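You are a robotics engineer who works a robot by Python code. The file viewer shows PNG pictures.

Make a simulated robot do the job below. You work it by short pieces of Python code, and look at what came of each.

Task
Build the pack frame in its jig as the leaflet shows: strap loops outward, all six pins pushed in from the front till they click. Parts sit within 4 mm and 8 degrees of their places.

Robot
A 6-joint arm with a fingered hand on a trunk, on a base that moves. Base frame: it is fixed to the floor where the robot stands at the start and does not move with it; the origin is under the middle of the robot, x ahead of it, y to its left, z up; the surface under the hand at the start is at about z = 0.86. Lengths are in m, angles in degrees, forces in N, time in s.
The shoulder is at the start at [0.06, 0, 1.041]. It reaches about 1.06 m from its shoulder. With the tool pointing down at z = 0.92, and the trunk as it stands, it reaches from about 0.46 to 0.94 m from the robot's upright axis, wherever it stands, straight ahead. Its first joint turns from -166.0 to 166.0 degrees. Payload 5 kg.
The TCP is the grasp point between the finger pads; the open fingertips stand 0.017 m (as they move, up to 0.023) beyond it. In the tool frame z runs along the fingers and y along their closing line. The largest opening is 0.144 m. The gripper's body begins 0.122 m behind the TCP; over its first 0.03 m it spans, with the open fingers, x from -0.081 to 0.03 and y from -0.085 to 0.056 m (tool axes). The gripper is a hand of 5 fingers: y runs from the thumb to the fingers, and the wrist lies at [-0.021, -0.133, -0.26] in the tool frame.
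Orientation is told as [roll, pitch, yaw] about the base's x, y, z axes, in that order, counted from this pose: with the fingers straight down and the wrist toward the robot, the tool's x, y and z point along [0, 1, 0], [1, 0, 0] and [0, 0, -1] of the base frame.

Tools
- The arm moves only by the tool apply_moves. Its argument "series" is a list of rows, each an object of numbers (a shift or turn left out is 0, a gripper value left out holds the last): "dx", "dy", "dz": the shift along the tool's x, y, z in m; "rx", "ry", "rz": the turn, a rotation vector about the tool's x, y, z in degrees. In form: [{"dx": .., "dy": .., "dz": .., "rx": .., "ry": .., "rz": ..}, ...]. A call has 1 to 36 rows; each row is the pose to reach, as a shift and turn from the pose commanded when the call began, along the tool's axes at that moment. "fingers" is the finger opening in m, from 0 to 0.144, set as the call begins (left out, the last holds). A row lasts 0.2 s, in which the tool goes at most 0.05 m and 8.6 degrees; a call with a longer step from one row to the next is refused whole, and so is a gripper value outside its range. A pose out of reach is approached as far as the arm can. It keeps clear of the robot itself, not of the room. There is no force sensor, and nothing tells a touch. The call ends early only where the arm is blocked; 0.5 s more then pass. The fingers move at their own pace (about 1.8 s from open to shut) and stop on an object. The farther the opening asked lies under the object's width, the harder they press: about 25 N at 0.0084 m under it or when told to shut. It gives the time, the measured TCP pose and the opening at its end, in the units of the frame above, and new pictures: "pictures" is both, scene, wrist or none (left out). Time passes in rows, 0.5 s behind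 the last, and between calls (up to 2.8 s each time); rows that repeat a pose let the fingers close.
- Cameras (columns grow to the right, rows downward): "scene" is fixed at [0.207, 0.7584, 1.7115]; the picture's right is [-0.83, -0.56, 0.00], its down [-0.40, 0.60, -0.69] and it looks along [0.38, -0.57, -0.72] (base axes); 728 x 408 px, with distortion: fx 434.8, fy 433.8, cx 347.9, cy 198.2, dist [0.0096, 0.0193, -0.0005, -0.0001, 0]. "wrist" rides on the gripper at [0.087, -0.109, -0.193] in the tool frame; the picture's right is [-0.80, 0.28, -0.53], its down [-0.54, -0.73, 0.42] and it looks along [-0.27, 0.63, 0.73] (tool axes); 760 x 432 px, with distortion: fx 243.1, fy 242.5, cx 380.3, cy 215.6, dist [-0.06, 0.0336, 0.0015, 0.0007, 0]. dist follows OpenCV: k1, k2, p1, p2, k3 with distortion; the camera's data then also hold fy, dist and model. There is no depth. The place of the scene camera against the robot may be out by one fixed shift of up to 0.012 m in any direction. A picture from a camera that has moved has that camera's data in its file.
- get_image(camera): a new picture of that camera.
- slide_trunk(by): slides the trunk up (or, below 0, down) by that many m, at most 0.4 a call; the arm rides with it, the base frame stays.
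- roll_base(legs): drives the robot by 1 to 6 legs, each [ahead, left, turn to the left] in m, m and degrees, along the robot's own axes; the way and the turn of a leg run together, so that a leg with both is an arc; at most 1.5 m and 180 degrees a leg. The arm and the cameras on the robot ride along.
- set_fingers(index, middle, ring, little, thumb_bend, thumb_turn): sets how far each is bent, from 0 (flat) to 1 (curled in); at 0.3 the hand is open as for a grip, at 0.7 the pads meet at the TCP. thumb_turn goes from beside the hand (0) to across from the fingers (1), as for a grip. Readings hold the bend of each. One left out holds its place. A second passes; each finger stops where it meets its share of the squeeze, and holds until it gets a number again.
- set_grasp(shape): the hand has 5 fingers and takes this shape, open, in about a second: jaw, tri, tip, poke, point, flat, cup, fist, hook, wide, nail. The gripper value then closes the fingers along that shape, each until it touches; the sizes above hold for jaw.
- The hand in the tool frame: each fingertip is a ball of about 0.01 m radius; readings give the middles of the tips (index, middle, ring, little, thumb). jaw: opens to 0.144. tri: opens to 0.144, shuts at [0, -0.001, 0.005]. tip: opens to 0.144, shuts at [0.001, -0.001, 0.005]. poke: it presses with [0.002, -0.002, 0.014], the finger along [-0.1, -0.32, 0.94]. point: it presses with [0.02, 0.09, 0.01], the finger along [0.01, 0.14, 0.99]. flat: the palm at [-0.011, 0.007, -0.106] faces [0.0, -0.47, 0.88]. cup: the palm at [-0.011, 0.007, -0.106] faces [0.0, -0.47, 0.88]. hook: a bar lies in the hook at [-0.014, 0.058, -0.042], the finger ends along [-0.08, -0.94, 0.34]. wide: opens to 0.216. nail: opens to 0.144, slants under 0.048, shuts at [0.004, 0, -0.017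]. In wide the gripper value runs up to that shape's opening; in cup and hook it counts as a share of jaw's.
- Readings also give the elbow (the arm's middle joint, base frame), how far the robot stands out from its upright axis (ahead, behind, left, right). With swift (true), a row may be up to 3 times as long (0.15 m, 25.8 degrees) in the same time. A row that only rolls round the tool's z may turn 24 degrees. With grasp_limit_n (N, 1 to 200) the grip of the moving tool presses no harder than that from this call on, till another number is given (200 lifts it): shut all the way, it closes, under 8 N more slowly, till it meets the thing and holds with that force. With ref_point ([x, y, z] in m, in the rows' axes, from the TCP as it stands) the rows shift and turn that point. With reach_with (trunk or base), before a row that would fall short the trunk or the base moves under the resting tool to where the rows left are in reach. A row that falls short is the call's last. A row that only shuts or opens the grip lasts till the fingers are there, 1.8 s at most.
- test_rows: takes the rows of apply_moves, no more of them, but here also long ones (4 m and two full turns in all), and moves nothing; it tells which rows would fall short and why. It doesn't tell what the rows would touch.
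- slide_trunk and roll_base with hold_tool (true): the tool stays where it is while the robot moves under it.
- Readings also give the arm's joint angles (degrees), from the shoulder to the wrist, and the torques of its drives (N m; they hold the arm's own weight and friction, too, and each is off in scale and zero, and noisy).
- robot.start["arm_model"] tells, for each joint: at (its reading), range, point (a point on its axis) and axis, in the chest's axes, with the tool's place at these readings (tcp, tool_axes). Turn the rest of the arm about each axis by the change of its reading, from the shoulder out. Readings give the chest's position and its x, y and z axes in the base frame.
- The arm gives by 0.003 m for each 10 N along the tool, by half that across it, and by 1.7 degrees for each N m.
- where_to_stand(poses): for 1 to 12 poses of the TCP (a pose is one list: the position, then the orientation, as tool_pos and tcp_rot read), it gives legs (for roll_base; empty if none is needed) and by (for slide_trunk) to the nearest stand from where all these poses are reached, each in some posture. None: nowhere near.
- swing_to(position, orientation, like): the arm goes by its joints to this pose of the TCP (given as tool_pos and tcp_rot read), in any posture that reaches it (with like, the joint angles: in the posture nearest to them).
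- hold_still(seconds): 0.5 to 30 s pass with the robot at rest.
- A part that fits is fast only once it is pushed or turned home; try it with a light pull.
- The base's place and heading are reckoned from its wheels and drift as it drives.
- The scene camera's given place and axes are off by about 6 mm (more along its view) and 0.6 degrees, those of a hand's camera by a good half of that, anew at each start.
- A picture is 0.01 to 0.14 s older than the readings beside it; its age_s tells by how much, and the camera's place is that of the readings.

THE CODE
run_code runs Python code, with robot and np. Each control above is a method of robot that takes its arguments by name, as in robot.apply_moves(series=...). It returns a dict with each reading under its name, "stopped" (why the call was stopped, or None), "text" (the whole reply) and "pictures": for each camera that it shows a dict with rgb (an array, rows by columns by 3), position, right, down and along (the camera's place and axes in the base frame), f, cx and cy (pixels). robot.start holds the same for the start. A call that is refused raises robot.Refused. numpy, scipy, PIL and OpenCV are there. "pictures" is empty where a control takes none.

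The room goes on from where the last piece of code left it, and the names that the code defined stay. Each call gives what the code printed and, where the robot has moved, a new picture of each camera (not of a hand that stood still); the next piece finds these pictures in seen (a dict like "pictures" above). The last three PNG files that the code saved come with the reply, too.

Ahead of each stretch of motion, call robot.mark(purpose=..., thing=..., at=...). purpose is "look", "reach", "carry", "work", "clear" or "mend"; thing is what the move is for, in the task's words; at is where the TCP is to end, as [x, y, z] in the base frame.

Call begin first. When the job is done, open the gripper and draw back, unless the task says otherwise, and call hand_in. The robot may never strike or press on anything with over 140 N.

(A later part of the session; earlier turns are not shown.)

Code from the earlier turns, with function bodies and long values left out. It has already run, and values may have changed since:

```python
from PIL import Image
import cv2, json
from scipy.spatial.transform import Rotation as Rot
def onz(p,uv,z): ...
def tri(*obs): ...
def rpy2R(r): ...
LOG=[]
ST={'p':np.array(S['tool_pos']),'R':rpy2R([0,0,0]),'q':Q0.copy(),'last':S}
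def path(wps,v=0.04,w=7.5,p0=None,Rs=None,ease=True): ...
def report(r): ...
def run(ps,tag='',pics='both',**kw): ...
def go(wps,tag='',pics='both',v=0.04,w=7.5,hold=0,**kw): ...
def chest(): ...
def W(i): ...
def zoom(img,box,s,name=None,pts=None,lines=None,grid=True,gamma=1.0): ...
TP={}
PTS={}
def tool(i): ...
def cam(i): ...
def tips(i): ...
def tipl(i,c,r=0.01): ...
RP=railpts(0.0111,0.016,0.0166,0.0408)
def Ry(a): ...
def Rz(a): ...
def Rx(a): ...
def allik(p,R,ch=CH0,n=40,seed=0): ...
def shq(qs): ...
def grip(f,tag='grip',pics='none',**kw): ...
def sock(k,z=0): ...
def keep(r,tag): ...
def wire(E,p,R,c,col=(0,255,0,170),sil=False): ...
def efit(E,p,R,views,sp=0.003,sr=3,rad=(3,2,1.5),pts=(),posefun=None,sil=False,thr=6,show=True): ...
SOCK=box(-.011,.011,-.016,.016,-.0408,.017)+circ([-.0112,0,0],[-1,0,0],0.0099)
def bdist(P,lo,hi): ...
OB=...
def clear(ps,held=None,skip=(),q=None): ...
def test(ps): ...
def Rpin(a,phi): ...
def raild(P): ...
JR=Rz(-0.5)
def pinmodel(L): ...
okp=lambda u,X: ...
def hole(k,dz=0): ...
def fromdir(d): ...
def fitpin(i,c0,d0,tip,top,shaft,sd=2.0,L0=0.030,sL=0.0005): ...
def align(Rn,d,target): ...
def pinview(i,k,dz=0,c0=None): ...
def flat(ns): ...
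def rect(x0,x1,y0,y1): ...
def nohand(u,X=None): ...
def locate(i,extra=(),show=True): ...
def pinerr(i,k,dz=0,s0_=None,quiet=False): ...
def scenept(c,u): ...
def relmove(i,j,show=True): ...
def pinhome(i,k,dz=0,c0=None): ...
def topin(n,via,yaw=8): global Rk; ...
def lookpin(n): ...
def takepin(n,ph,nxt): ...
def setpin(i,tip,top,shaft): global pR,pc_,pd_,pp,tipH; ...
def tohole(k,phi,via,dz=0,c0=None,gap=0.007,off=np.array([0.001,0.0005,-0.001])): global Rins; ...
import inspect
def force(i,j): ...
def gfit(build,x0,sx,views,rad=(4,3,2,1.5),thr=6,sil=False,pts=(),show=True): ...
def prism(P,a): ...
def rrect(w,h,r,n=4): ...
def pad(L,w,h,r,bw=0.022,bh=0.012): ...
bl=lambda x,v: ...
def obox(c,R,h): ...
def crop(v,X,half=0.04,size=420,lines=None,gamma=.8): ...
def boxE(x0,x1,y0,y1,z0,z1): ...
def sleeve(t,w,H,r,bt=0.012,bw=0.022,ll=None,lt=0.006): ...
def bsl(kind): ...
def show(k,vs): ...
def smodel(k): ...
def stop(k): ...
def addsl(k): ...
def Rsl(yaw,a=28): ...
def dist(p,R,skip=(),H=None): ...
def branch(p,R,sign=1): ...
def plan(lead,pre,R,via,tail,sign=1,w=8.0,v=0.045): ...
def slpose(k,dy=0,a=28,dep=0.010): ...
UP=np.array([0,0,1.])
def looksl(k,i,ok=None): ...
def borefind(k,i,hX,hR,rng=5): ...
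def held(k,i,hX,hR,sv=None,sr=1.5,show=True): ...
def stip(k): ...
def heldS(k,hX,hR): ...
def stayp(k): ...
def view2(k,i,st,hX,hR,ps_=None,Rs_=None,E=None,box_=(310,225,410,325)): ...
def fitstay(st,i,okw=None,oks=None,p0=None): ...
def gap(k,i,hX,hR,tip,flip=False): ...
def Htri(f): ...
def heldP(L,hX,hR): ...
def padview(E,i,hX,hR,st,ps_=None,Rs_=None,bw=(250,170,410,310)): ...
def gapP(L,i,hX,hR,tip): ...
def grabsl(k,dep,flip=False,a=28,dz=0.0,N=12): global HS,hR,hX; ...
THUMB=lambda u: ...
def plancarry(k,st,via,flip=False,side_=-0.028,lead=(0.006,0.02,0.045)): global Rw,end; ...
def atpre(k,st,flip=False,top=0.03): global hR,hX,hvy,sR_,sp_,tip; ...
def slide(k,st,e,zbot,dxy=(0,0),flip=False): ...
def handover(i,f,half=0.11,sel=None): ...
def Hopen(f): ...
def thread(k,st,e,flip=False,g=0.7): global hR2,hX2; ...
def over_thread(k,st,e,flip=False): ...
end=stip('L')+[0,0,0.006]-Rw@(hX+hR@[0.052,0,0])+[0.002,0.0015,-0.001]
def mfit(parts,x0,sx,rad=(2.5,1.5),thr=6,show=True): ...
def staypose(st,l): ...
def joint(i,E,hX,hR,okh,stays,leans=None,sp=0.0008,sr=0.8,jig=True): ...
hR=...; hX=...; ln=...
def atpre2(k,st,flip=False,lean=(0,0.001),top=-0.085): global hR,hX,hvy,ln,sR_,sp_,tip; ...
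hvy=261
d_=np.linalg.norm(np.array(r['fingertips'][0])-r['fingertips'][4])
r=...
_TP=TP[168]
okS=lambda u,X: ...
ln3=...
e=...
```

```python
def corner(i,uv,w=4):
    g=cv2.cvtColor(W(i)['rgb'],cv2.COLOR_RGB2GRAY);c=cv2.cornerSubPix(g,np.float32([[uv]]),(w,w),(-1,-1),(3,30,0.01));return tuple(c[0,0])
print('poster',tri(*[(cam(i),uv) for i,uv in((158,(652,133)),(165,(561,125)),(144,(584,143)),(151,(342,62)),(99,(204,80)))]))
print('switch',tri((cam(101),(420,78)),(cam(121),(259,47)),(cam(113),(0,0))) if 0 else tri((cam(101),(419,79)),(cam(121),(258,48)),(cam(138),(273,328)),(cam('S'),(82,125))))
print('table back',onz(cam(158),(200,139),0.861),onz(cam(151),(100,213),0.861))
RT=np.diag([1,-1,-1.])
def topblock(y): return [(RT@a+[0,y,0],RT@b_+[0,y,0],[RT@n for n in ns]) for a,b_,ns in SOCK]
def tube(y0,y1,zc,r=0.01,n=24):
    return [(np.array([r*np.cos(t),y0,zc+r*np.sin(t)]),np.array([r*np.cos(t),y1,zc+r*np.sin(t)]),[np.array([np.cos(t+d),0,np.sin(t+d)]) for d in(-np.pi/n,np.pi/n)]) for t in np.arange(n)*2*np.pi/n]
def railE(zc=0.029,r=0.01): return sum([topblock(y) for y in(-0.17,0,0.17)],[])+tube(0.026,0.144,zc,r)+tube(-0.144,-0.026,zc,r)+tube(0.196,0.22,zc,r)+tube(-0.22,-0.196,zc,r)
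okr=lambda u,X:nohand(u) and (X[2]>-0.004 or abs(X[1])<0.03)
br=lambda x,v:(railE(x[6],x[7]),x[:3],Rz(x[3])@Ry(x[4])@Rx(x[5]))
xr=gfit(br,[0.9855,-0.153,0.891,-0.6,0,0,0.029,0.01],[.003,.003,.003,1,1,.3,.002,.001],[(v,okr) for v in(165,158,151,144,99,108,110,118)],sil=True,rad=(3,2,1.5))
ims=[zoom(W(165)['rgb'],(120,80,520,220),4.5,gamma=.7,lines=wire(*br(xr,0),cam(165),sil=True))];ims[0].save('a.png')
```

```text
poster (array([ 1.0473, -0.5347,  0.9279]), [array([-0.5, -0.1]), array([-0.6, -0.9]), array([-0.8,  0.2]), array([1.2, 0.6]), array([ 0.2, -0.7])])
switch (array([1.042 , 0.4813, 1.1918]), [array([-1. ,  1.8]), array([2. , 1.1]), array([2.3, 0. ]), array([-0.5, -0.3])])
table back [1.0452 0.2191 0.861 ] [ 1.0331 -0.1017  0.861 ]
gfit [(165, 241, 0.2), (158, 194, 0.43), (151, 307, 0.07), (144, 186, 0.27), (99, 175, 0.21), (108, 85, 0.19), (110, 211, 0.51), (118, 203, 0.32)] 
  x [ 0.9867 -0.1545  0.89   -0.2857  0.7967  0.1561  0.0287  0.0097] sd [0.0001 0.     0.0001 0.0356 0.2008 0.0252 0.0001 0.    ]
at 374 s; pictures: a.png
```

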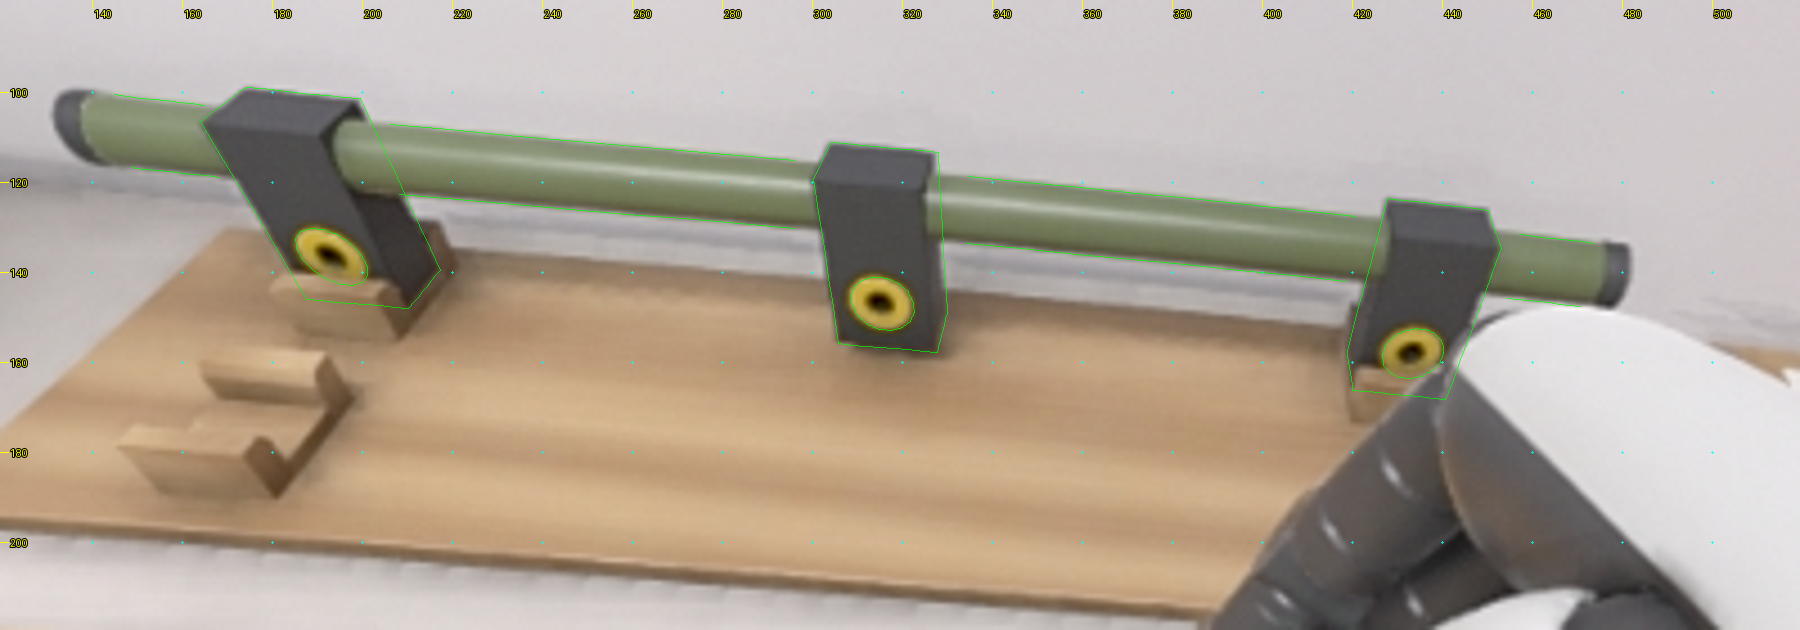

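```python
OB['wall']=lambda P:1.047-P[:,0]
pr0,Rr0=xr[:3].copy(),Rz(xr[3])@Ry(xr[4])@Rx(xr[5])
TC=np.array([0,-0.0005,0.0045])
for th in(6,9,12,15,18,21):
    R=Rz(xr[3])@Ry(-th)@rpy2R([0,0,0]);p=pr0+[0,0,0.029-0.021*np.tan(np.radians(th))+0.002]-R@TC
    out=[]
    for dz in(0,0.05):
        qs=allik(p+[0,0,dz],R,chest(),n=8);out.append(shq(qs))
    print(th,p.round(4),(R@[0,0,1]).round(2),dist(p,R,(),Htri(0.034)),out)
```

```text
6 [ 0.9867 -0.1545  0.9233] [ 0.1  -0.   -0.99] {'wall': (7, 11)} ['', '']
9 [ 0.9865 -0.1545  0.9222] [ 0.16 -0.   -0.99] {'wall': (11, 11)} ['', '']
12 [ 0.9862 -0.1545  0.921 ] [ 0.21 -0.   -0.98] {'wall': (14, 5)} ['', '']
15 [ 0.986  -0.1545  0.9198] [ 0.26 -0.   -0.97] {'wall': (17, 5)} ['[  14   66   32 -151  -38  165] | [ 14  65  32  10  38 -35]', '[  13   66   24 -152  -46  171] | [ 14  66  24   4  46 -33]']
18 [ 0.9858 -0.1545  0.9186] [ 0.31 -0.   -0.95] {'wall': (19, 5)} ['[  14   62   41 -146  -30  156] | [ 14  62  41  19  30 -39]', '[  14   60   36 -149  -36  163] | [ 14  60  36  12  36 -36]']
21 [ 0.9855 -0.1545  0.9173] [ 0.36 -0.   -0.93] {'table': (29, 10), 'wall': (22, 3)} ['[  14   59   47 -139  -23  145] | [ 14  59  47  30  23 -47]', '[  14   57   44 -144  -29  154] | [ 14  57  44  21  29 -41]']
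at 374 s; pictures: none, as the robot has not moved
```

```python
OB['topR']=obox(sock('R')+[0,-0.008,0.131+0.027],JR,[0.0095,0.023,0.027])
OB['railT']=lambda P:np.minimum(bdist((P-pr0)@Rr0,[-0.0111,-0.016,-0.017],[0.0111,0.016,0.041]),bdist((P-pr0)@Rr0,[-0.01,-0.23,0.019],[0.01,0.23,0.039]))
p=ST['p'].copy();off=p+[0.02,-0.085,0.02];robot.mark(purpose='clear',thing='white spacer',at=off.tolist())
grip(0.032,'relW2')
r=go([(p+[0,-0.006,0.008],None,0.012),(p+[0,-0.032,0.016],None,0.025),(off,None,0.035)],'offW2',pics='both')
print(dist(ST['p'],ST['R'],(),Htri(0.14)))
r=robot.set_grasp(shape='tri');keep(r,'tri');report(r)
HS=Htri(0.038);th=15;Rg=Rz(xr[3])@Ry(-th)@rpy2R([0,0,0]);gp=pr0+[0.0005,0,0.0263]-Rg@TC;print(gp)
ps=plan([],gp+[-0.004,0,0.042],Rg,[[0.8,-0.08,1.1],gp+[-0.03,0,0.1]],[]);qs=clear(ps);HS=Htri(0.13);clear(ps[:6]);HS=Htri(0.038);test(ps+[(gp+UP*d,Rg) for d in(0.027,0.013,0.004,0)])
```

```text
#172 t=375.6 stop=None pos=[0.6322, 0.1706, 1.0992] rot=[27.4, 0.2, -4.6] err_mm=[-1.6 -0.7  0.7] err_deg=[ 0.03 -0.04  0.05] open=0.0317 q=[-5.7, -2.3, 0.0, 108.1, 16.3, 40.1, -7.3] tq=[-0.52, -18.77, 0.47, -17.63, 0.61, -1.7, -0.12] chest=[0.0012, 0.0006, 1.0412]
   tips [-0.0002, 0.0267, 0.0068] [-0.0127, -0.0049, -0.071] [-0.0001, -0.0268, 0.0045]
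#173 t=377.1 stop=None pos=[0.6539, 0.0878, 1.119] rot=[27.5, 0.2, -4.7] err_mm=[0.1 1.5 0.5] err_deg=[ 0.13 -0.05 -0.05] open=0.0317 q=[5.2, 0.6, 0.0, 102.1, 20.7, 49.6, -22.3] tq=[-0.16, -20.33, 0.63, -17.45, 1.08, -1.31, -0.13] chest=[0.0013, 0.0004, 1.0412]
{}
#174 t=378.0 stop=None pos=[0.6538, 0.0872, 1.1188] rot=[27.4, 0.3, -4.6] err_mm=[0.  0.9 0.3] err_deg=[0.04 0.06 0.05] open=0.1372 q=[5.2, 0.5, 0.0, 102.3, 20.7, 49.4, -22.2] tq=[-0.15, -20.37, 0.37, -17.51, 1.12, -1.24, -0.19] chest=[0.0013, 0.0004, 1.0412]
[ 0.9865 -0.1545  0.9208]
rows 12 ikerr 0.0 qend [ 14.  64.   0.  29.   6.  43. -34.] maxstep 9.0 clear(d,row,sphere) {'wall': (0.019, 11, 5), 'topR': (0.057, 0, 2), 'railT': (0.013, 11, 10)}
rows 6 ikerr 0.0 qend [ 13.  27.   0.  74.  15.  47. -27.] maxstep 6.0 clear(d,row,sphere) {}
every row is in reach
at 378 s; pictures: scene, wrist
```

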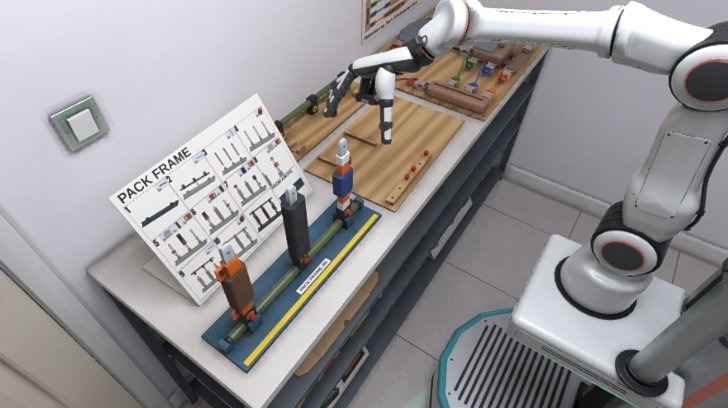

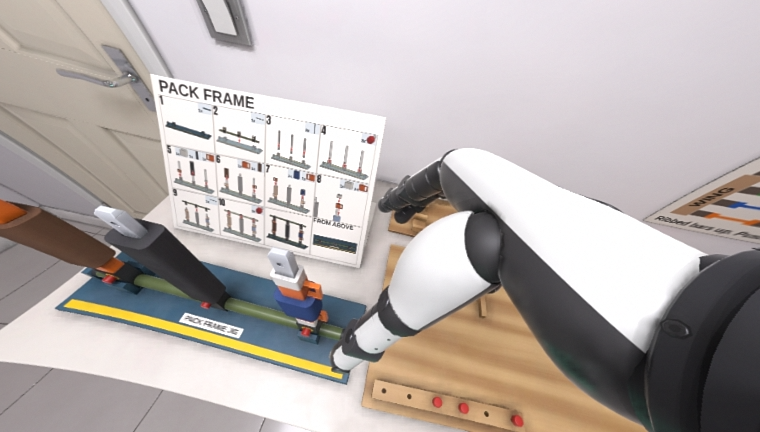

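```python
robot.mark(purpose='reach',thing='top rail',at=gp.tolist())
r=run(ps,'overTop',pics='both',fingers=0.038);i=len(LOG)-1
RAIL=railE(0.0287,0.0097)
def lookrail(i):
    p_,R_=efit(RAIL,pr0,Rr0,[(i,okr)],sp=0.0012,sr=0.3,rad=(3,2,1.5),sil=True);t,R=tool(i)
    print('tips in rail mm',np.array([(R_.T@(X-p_)*1e3).round(1) for X in np.array(tips(i))[[0,1,4]]]))
    zoom(W(i)['rgb'],(200,160,470,340),6,'a.png',gamma=.7,lines=tipl(i,cam(i))+wire(RAIL,p_,R_,cam(i),sil=True));return p_,R_
p_,R_=lookrail(i)
```

```text
#175 t=381.1 stop=None pos=[0.9816, -0.157, 0.9623] rot=[-0.1, -14.6, -0.2] err_mm=[-0.9 -2.5 -0.5] err_deg=[-0.09  0.4   0.06] open=0.039 q=[13.7, 63.6, 0.0, 29.1, 5.9, 43.8, -33.7] tq=[-1.11, -39.88, 0.33, -18.46, 0.58, -2.32, -0.04] chest=[0.0017, 0.0, 1.0406]
efit [(175, 225, 0.08)] d [ 0.3  0.8 -0.5] [-0.17 -0.35 -0.15] sd [0.13 0.13 0.18] [0.09 0.22 0.07] []
tips in rail mm [[ 24.2   9.2  75.8]
 [ 25.5 -14.5  76.7]
 [-33.   -2.1  62.2]]
at 381 s; pictures: scene, wrist, a.png
```

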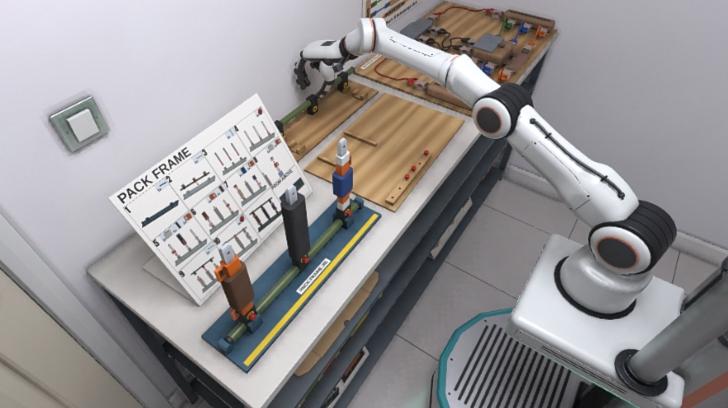

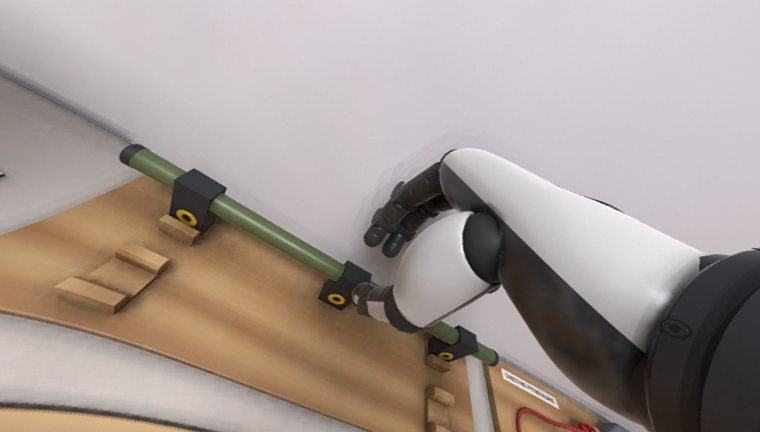

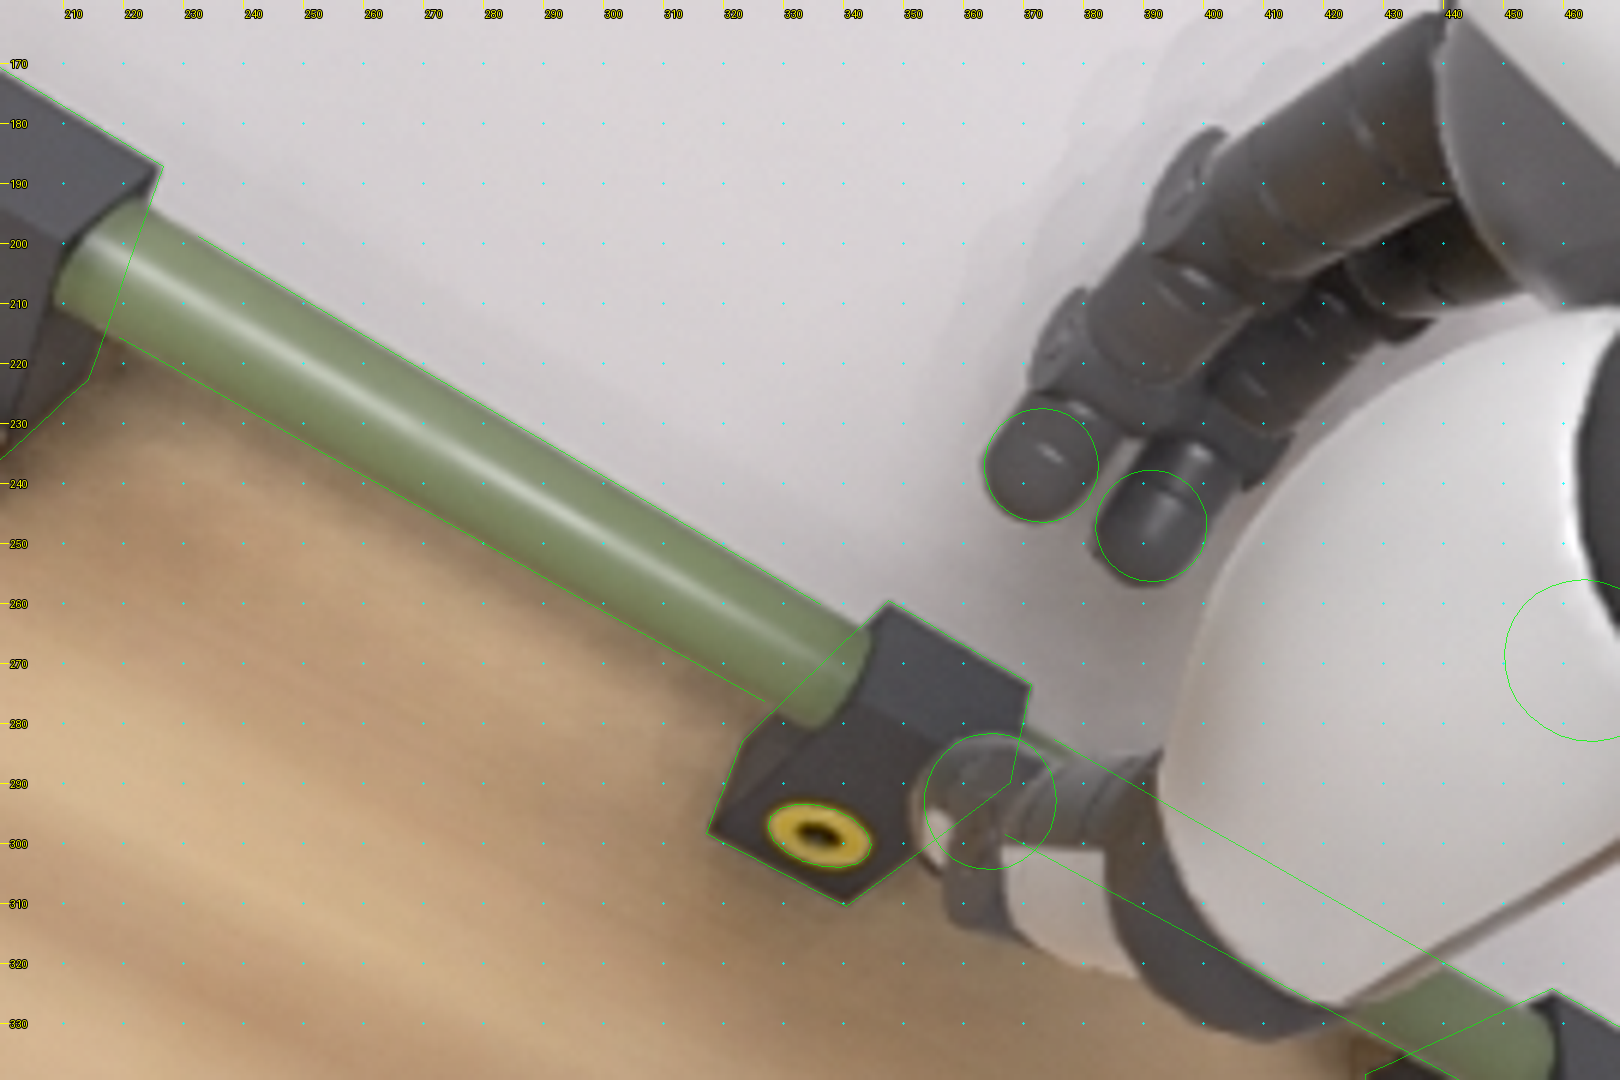

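```python
import inspect
print(ST['p'],ST['R'])
p_,R_=lookrail(175)
print(p_,Rot.from_matrix(R_).as_euler('xyz',degrees=True),pr0)
print(tool(175))
r=robot.get_image(camera='scene')
from PIL import Image
Image.fromarray(r['pictures']['scene']['rgb']).resize((1456,816),Image.LANCZOS).save('b.png')
Image.fromarray(W(175)['rgb']).resize((1520,864),Image.LANCZOS).save('c.png')
print(LOG[175]['r']['joint angles'],LOG[175]['r']['fingertips'])
```

```text
[ 0.9825 -0.1545  0.9628] [[ 0.005   0.9659  0.2588]
 [ 1.     -0.0048 -0.0013]
 [-0.      0.2588 -0.9659]]
efit [(175, 225, 0.08)] d [ 0.3  0.8 -0.5] [-0.17 -0.35 -0.15] sd [0.13 0.13 0.18] [0.09 0.22 0.07] []
tips in rail mm [[ 24.2   9.2  75.8]
 [ 25.5 -14.5  76.7]
 [-33.   -2.1  62.2]]
[ 0.987  -0.1537  0.8895] [-0.0137  0.4492 -0.4336] [ 0.9867 -0.1545  0.89  ]
(array([ 0.9822, -0.1564,  0.9632]), array([[ 0.0051,  0.9677,  0.252 ],
       [ 1.    , -0.0045, -0.0032],
       [-0.0019,  0.2521, -0.9677]]))
[13.7, 63.6, 0.0, 29.1, 5.9, 43.8, -33.7] [[0.0118, 0.0291, 0.0056], [-0.0119, 0.0305, 0.0051], [-0.035, -0.0099, -0.0778], [-0.0503, -0.0118, -0.0882], [0.0007, -0.0297, 0.0039]]
at 381 s; pictures: a.png, b.png, c.png
```

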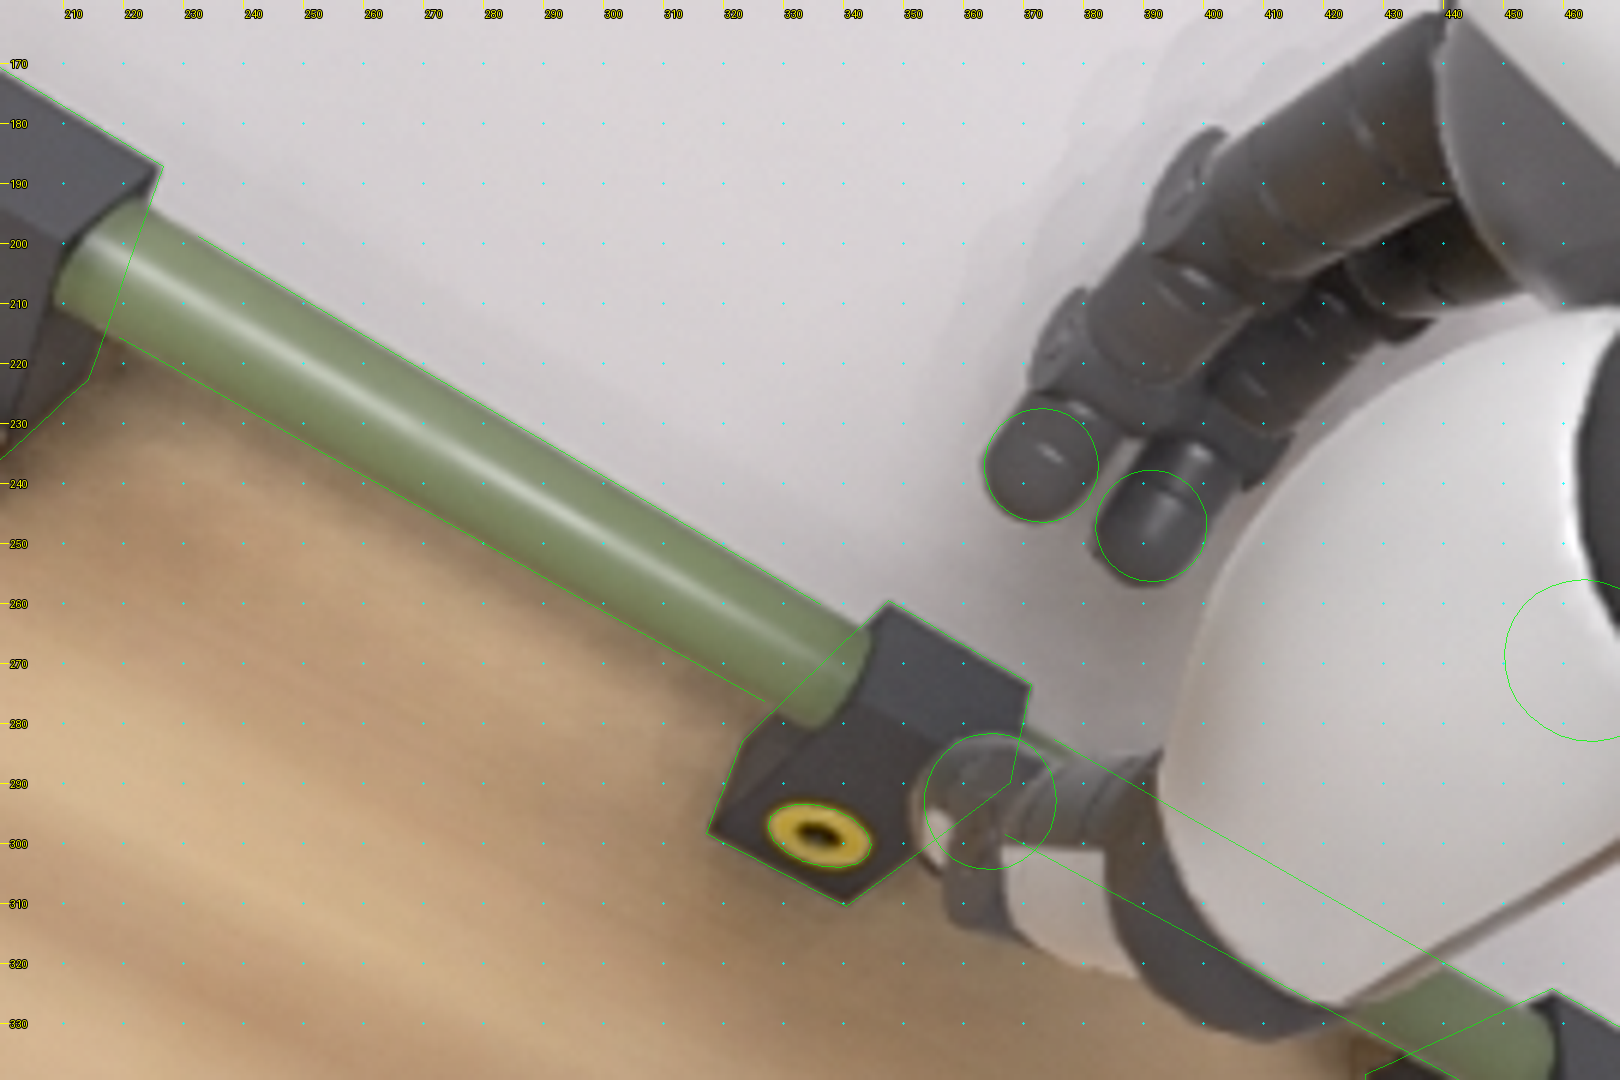

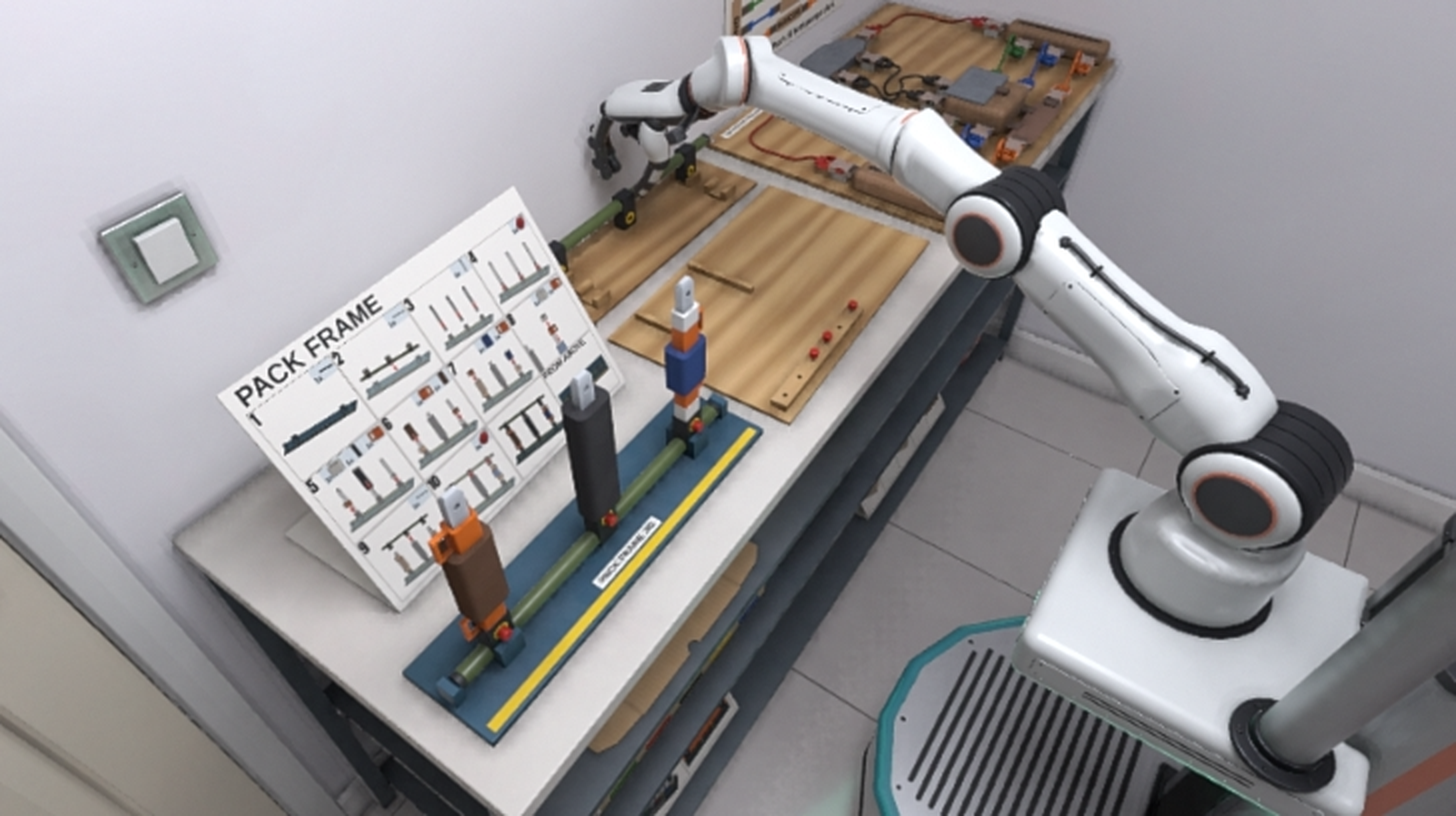

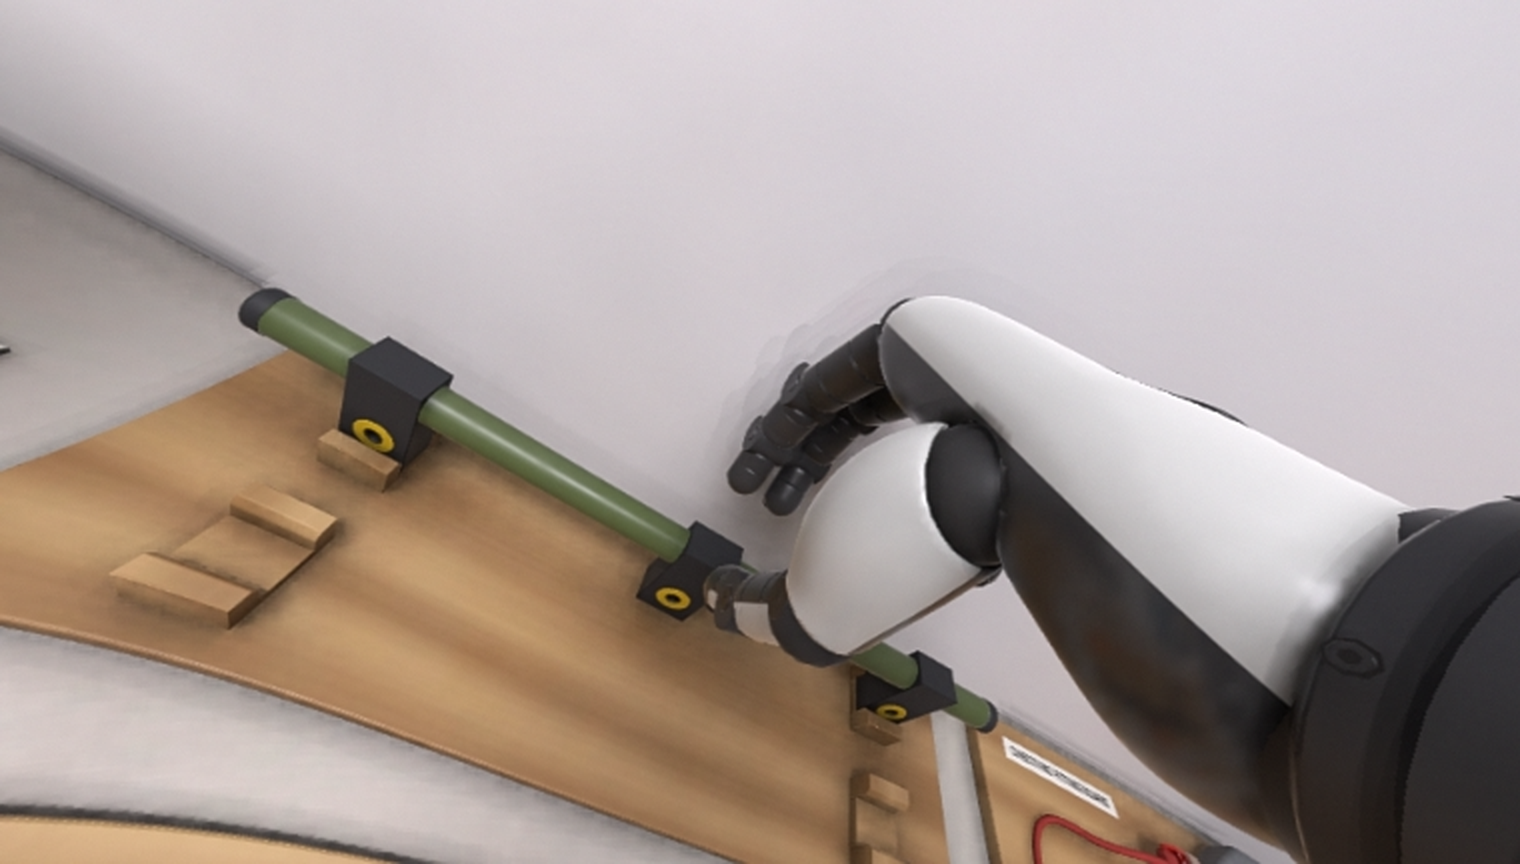

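```python
p0=ST['p'].copy()
g1=p0+np.array([0.0042,0.0018,-0.012]);g2=p0+np.array([0.0042,0.0018,-0.043])
ps=path([(g1,Rg,0.012),(g2,Rg,0.015)])
test(ps)
robot.mark(purpose='reach',thing='top rail',at=g2.tolist())
r=run(ps,'railT down','wrist')
p_,R_=lookrail(len(LOG)-1);print(p_)
```

```text
every row is in reach
#176 t=382.6 stop=None pos=[0.9864, -0.1568, 0.9244] rot=[-0.4, -16.2, -0.4] err_mm=[-0.3 -4.1  4.6] err_deg=[-0.39 -1.2  -0.22] open=0.0377 q=[13.6, 64.0, 0.0, 34.7, 11.5, 35.3, -35.1] tq=[-0.95, -38.23, 0.46, -18.05, 0.7, -2.91, -0.08] chest=[0.001, -0.0001, 1.0417]
efit [(176, 236, 0.11)] d [-0.5  0.3  1. ] [-0.18 -0.26 -0.2 ] sd [0.13 0.15 0.14] [0.07 0.23 0.07] []
tips in rail mm [[ 30.   10.2  35.7]
 [ 28.4 -13.7  36.1]
 [-26.8  -0.9  20.5]]
[ 0.9862 -0.1542  0.891 ]
at 383 s; pictures: scene, wrist, a.png
```

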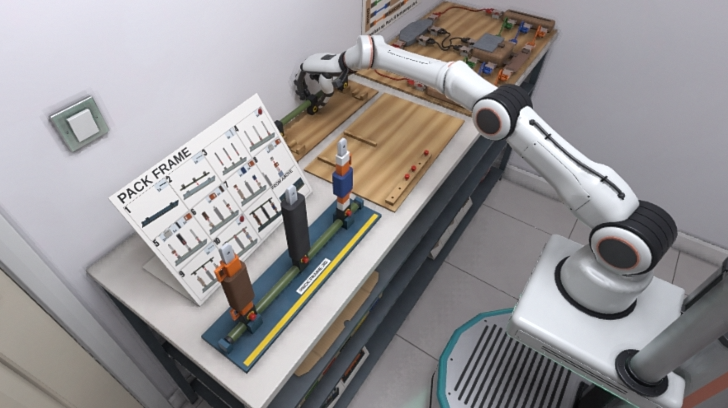

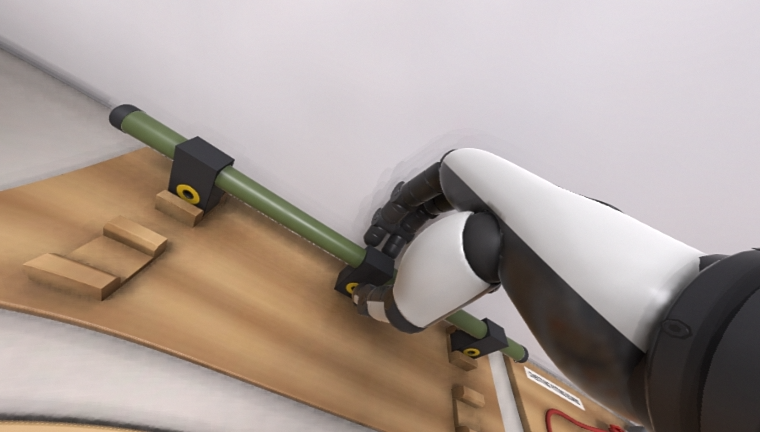

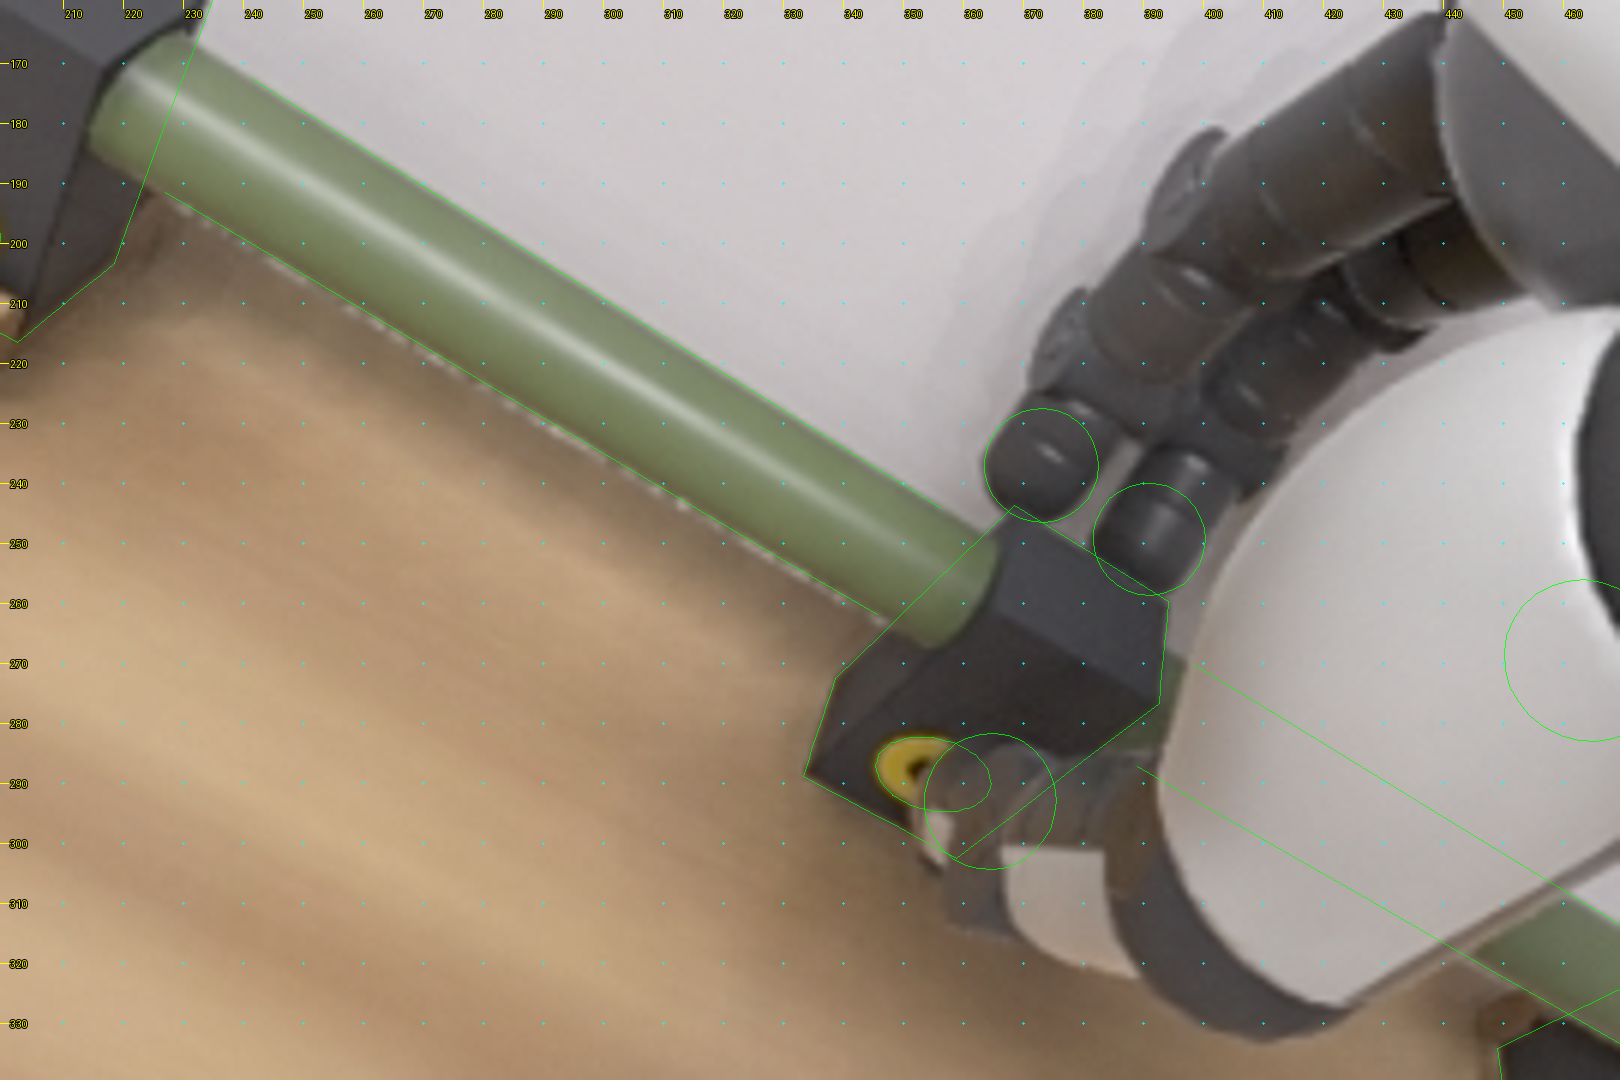

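```python
for i in (174,175,176):
    r=LOG[i]['r'];print(i,r['joint angles'],r['joint torques'],r['fingertips'][:2],r['fingertips'][4],r['tool_pos'],r['tcp_rot'])
print(force(176,175))
print([k for k in LOG[176]['r'].keys()])
print(LOG[176]['r']['text'][:1500])
print(dist(*tool(176),H=Htri(0.038)))
zoom(seen['scene']['rgb'],(270,30,390,130),10,'b.png',gamma=.7)
zoom(W(176)['rgb'],(330,120,520,300),7,'a.png',gamma=.7)
zoom(W(175)['rgb'],(330,120,520,300),7,'c.png',gamma=.7)
```

```text
174 [5.2, 0.5, 0.0, 102.3, 20.7, 49.4, -22.2] [-0.15, -20.37, 0.37, -17.51, 1.12, -1.24, -0.19] [[0.0112, 0.0763, 0.0052], [-0.0127, 0.0782, 0.0062]] [-0.0004, -0.0825, 0.0027] [0.6538, 0.0872, 1.1188] [27.4, 0.3, -4.6]
175 [13.7, 63.6, 0.0, 29.1, 5.9, 43.8, -33.7] [-1.11, -39.88, 0.33, -18.46, 0.58, -2.32, -0.04] [[0.0118, 0.0291, 0.0056], [-0.0119, 0.0305, 0.0051]] [0.0007, -0.0297, 0.0039] [0.9816, -0.157, 0.9623] [-0.1, -14.6, -0.2]
176 [13.6, 64.0, 0.0, 34.7, 11.5, 35.3, -35.1] [-0.95, -38.23, 0.46, -18.05, 0.7, -2.91, -0.08] [[0.0118, 0.0291, 0.0056], [-0.0121, 0.0276, 0.0048]] [0.0007, -0.0297, 0.0039] [0.9864, -0.1568, 0.9244] [-0.4, -16.2, -0.4]
(array([ 5.0576, -0.726 , -2.2938]), array([-0.28, -0.09, -0.13, -0.23, -0.13, -0.  ,  0.03]))
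['stopped', 'text', 'time_s', 'tool_pos', 'tcp_rot', 'opening', 'shape', 'bend', 'fingertips', 'joint angles', 'joint torques', 'elbow', "joints allow a turn about the tool's z of", 'trunk travel left (down, up)', 'robot x, y, heading', 'stands out', 'chest position', 'chest axes', 'pictures']
time_s: 382.6
tool_pos: [0.9864, -0.1568, 0.9244]
tcp_rot: [-0.4, -16.2, -0.4]
opening: 0.0377
shape: tri
bend: [0.6, 0.61, 0.95, 0.96, 0.59, 1.0]
fingertips: [[0.0118, 0.0291, 0.0056], [-0.0121, 0.0276, 0.0048], [-0.035, -0.0099, -0.0778], [-0.0503, -0.0118, -0.0882], [0.0007, -0.0297, 0.0039]]
joint angles: [13.6, 64.0, 0.0, 34.7, 11.5, 35.3, -35.1]
joint torques: [-0.95, -38.23, 0.46, -18.05, 0.7, -2.91, -0.08]
elbow: [0.3857, -0.0793, 1.1589]
joints allow a turn about the tool's z of: [40.0, -10.0]
trunk travel left (down, up): [-0.45, 0.14]
robot x, y, heading: [0.0017, 0.0011, 0.1]
stands out: [1.055, 0.319, 0.319, 0.319]
chest position: [0.001, -0.0001, 1.0417]
chest axes: [[1.0, 0.0, -0.001], [0.0, 1.0, 0.0], [0.001, 0.0, 1.0]]
{'wall': (15, 5), 'railT': (5, 10)}
at 383 s; pictures: b.png, a.png, c.png
```

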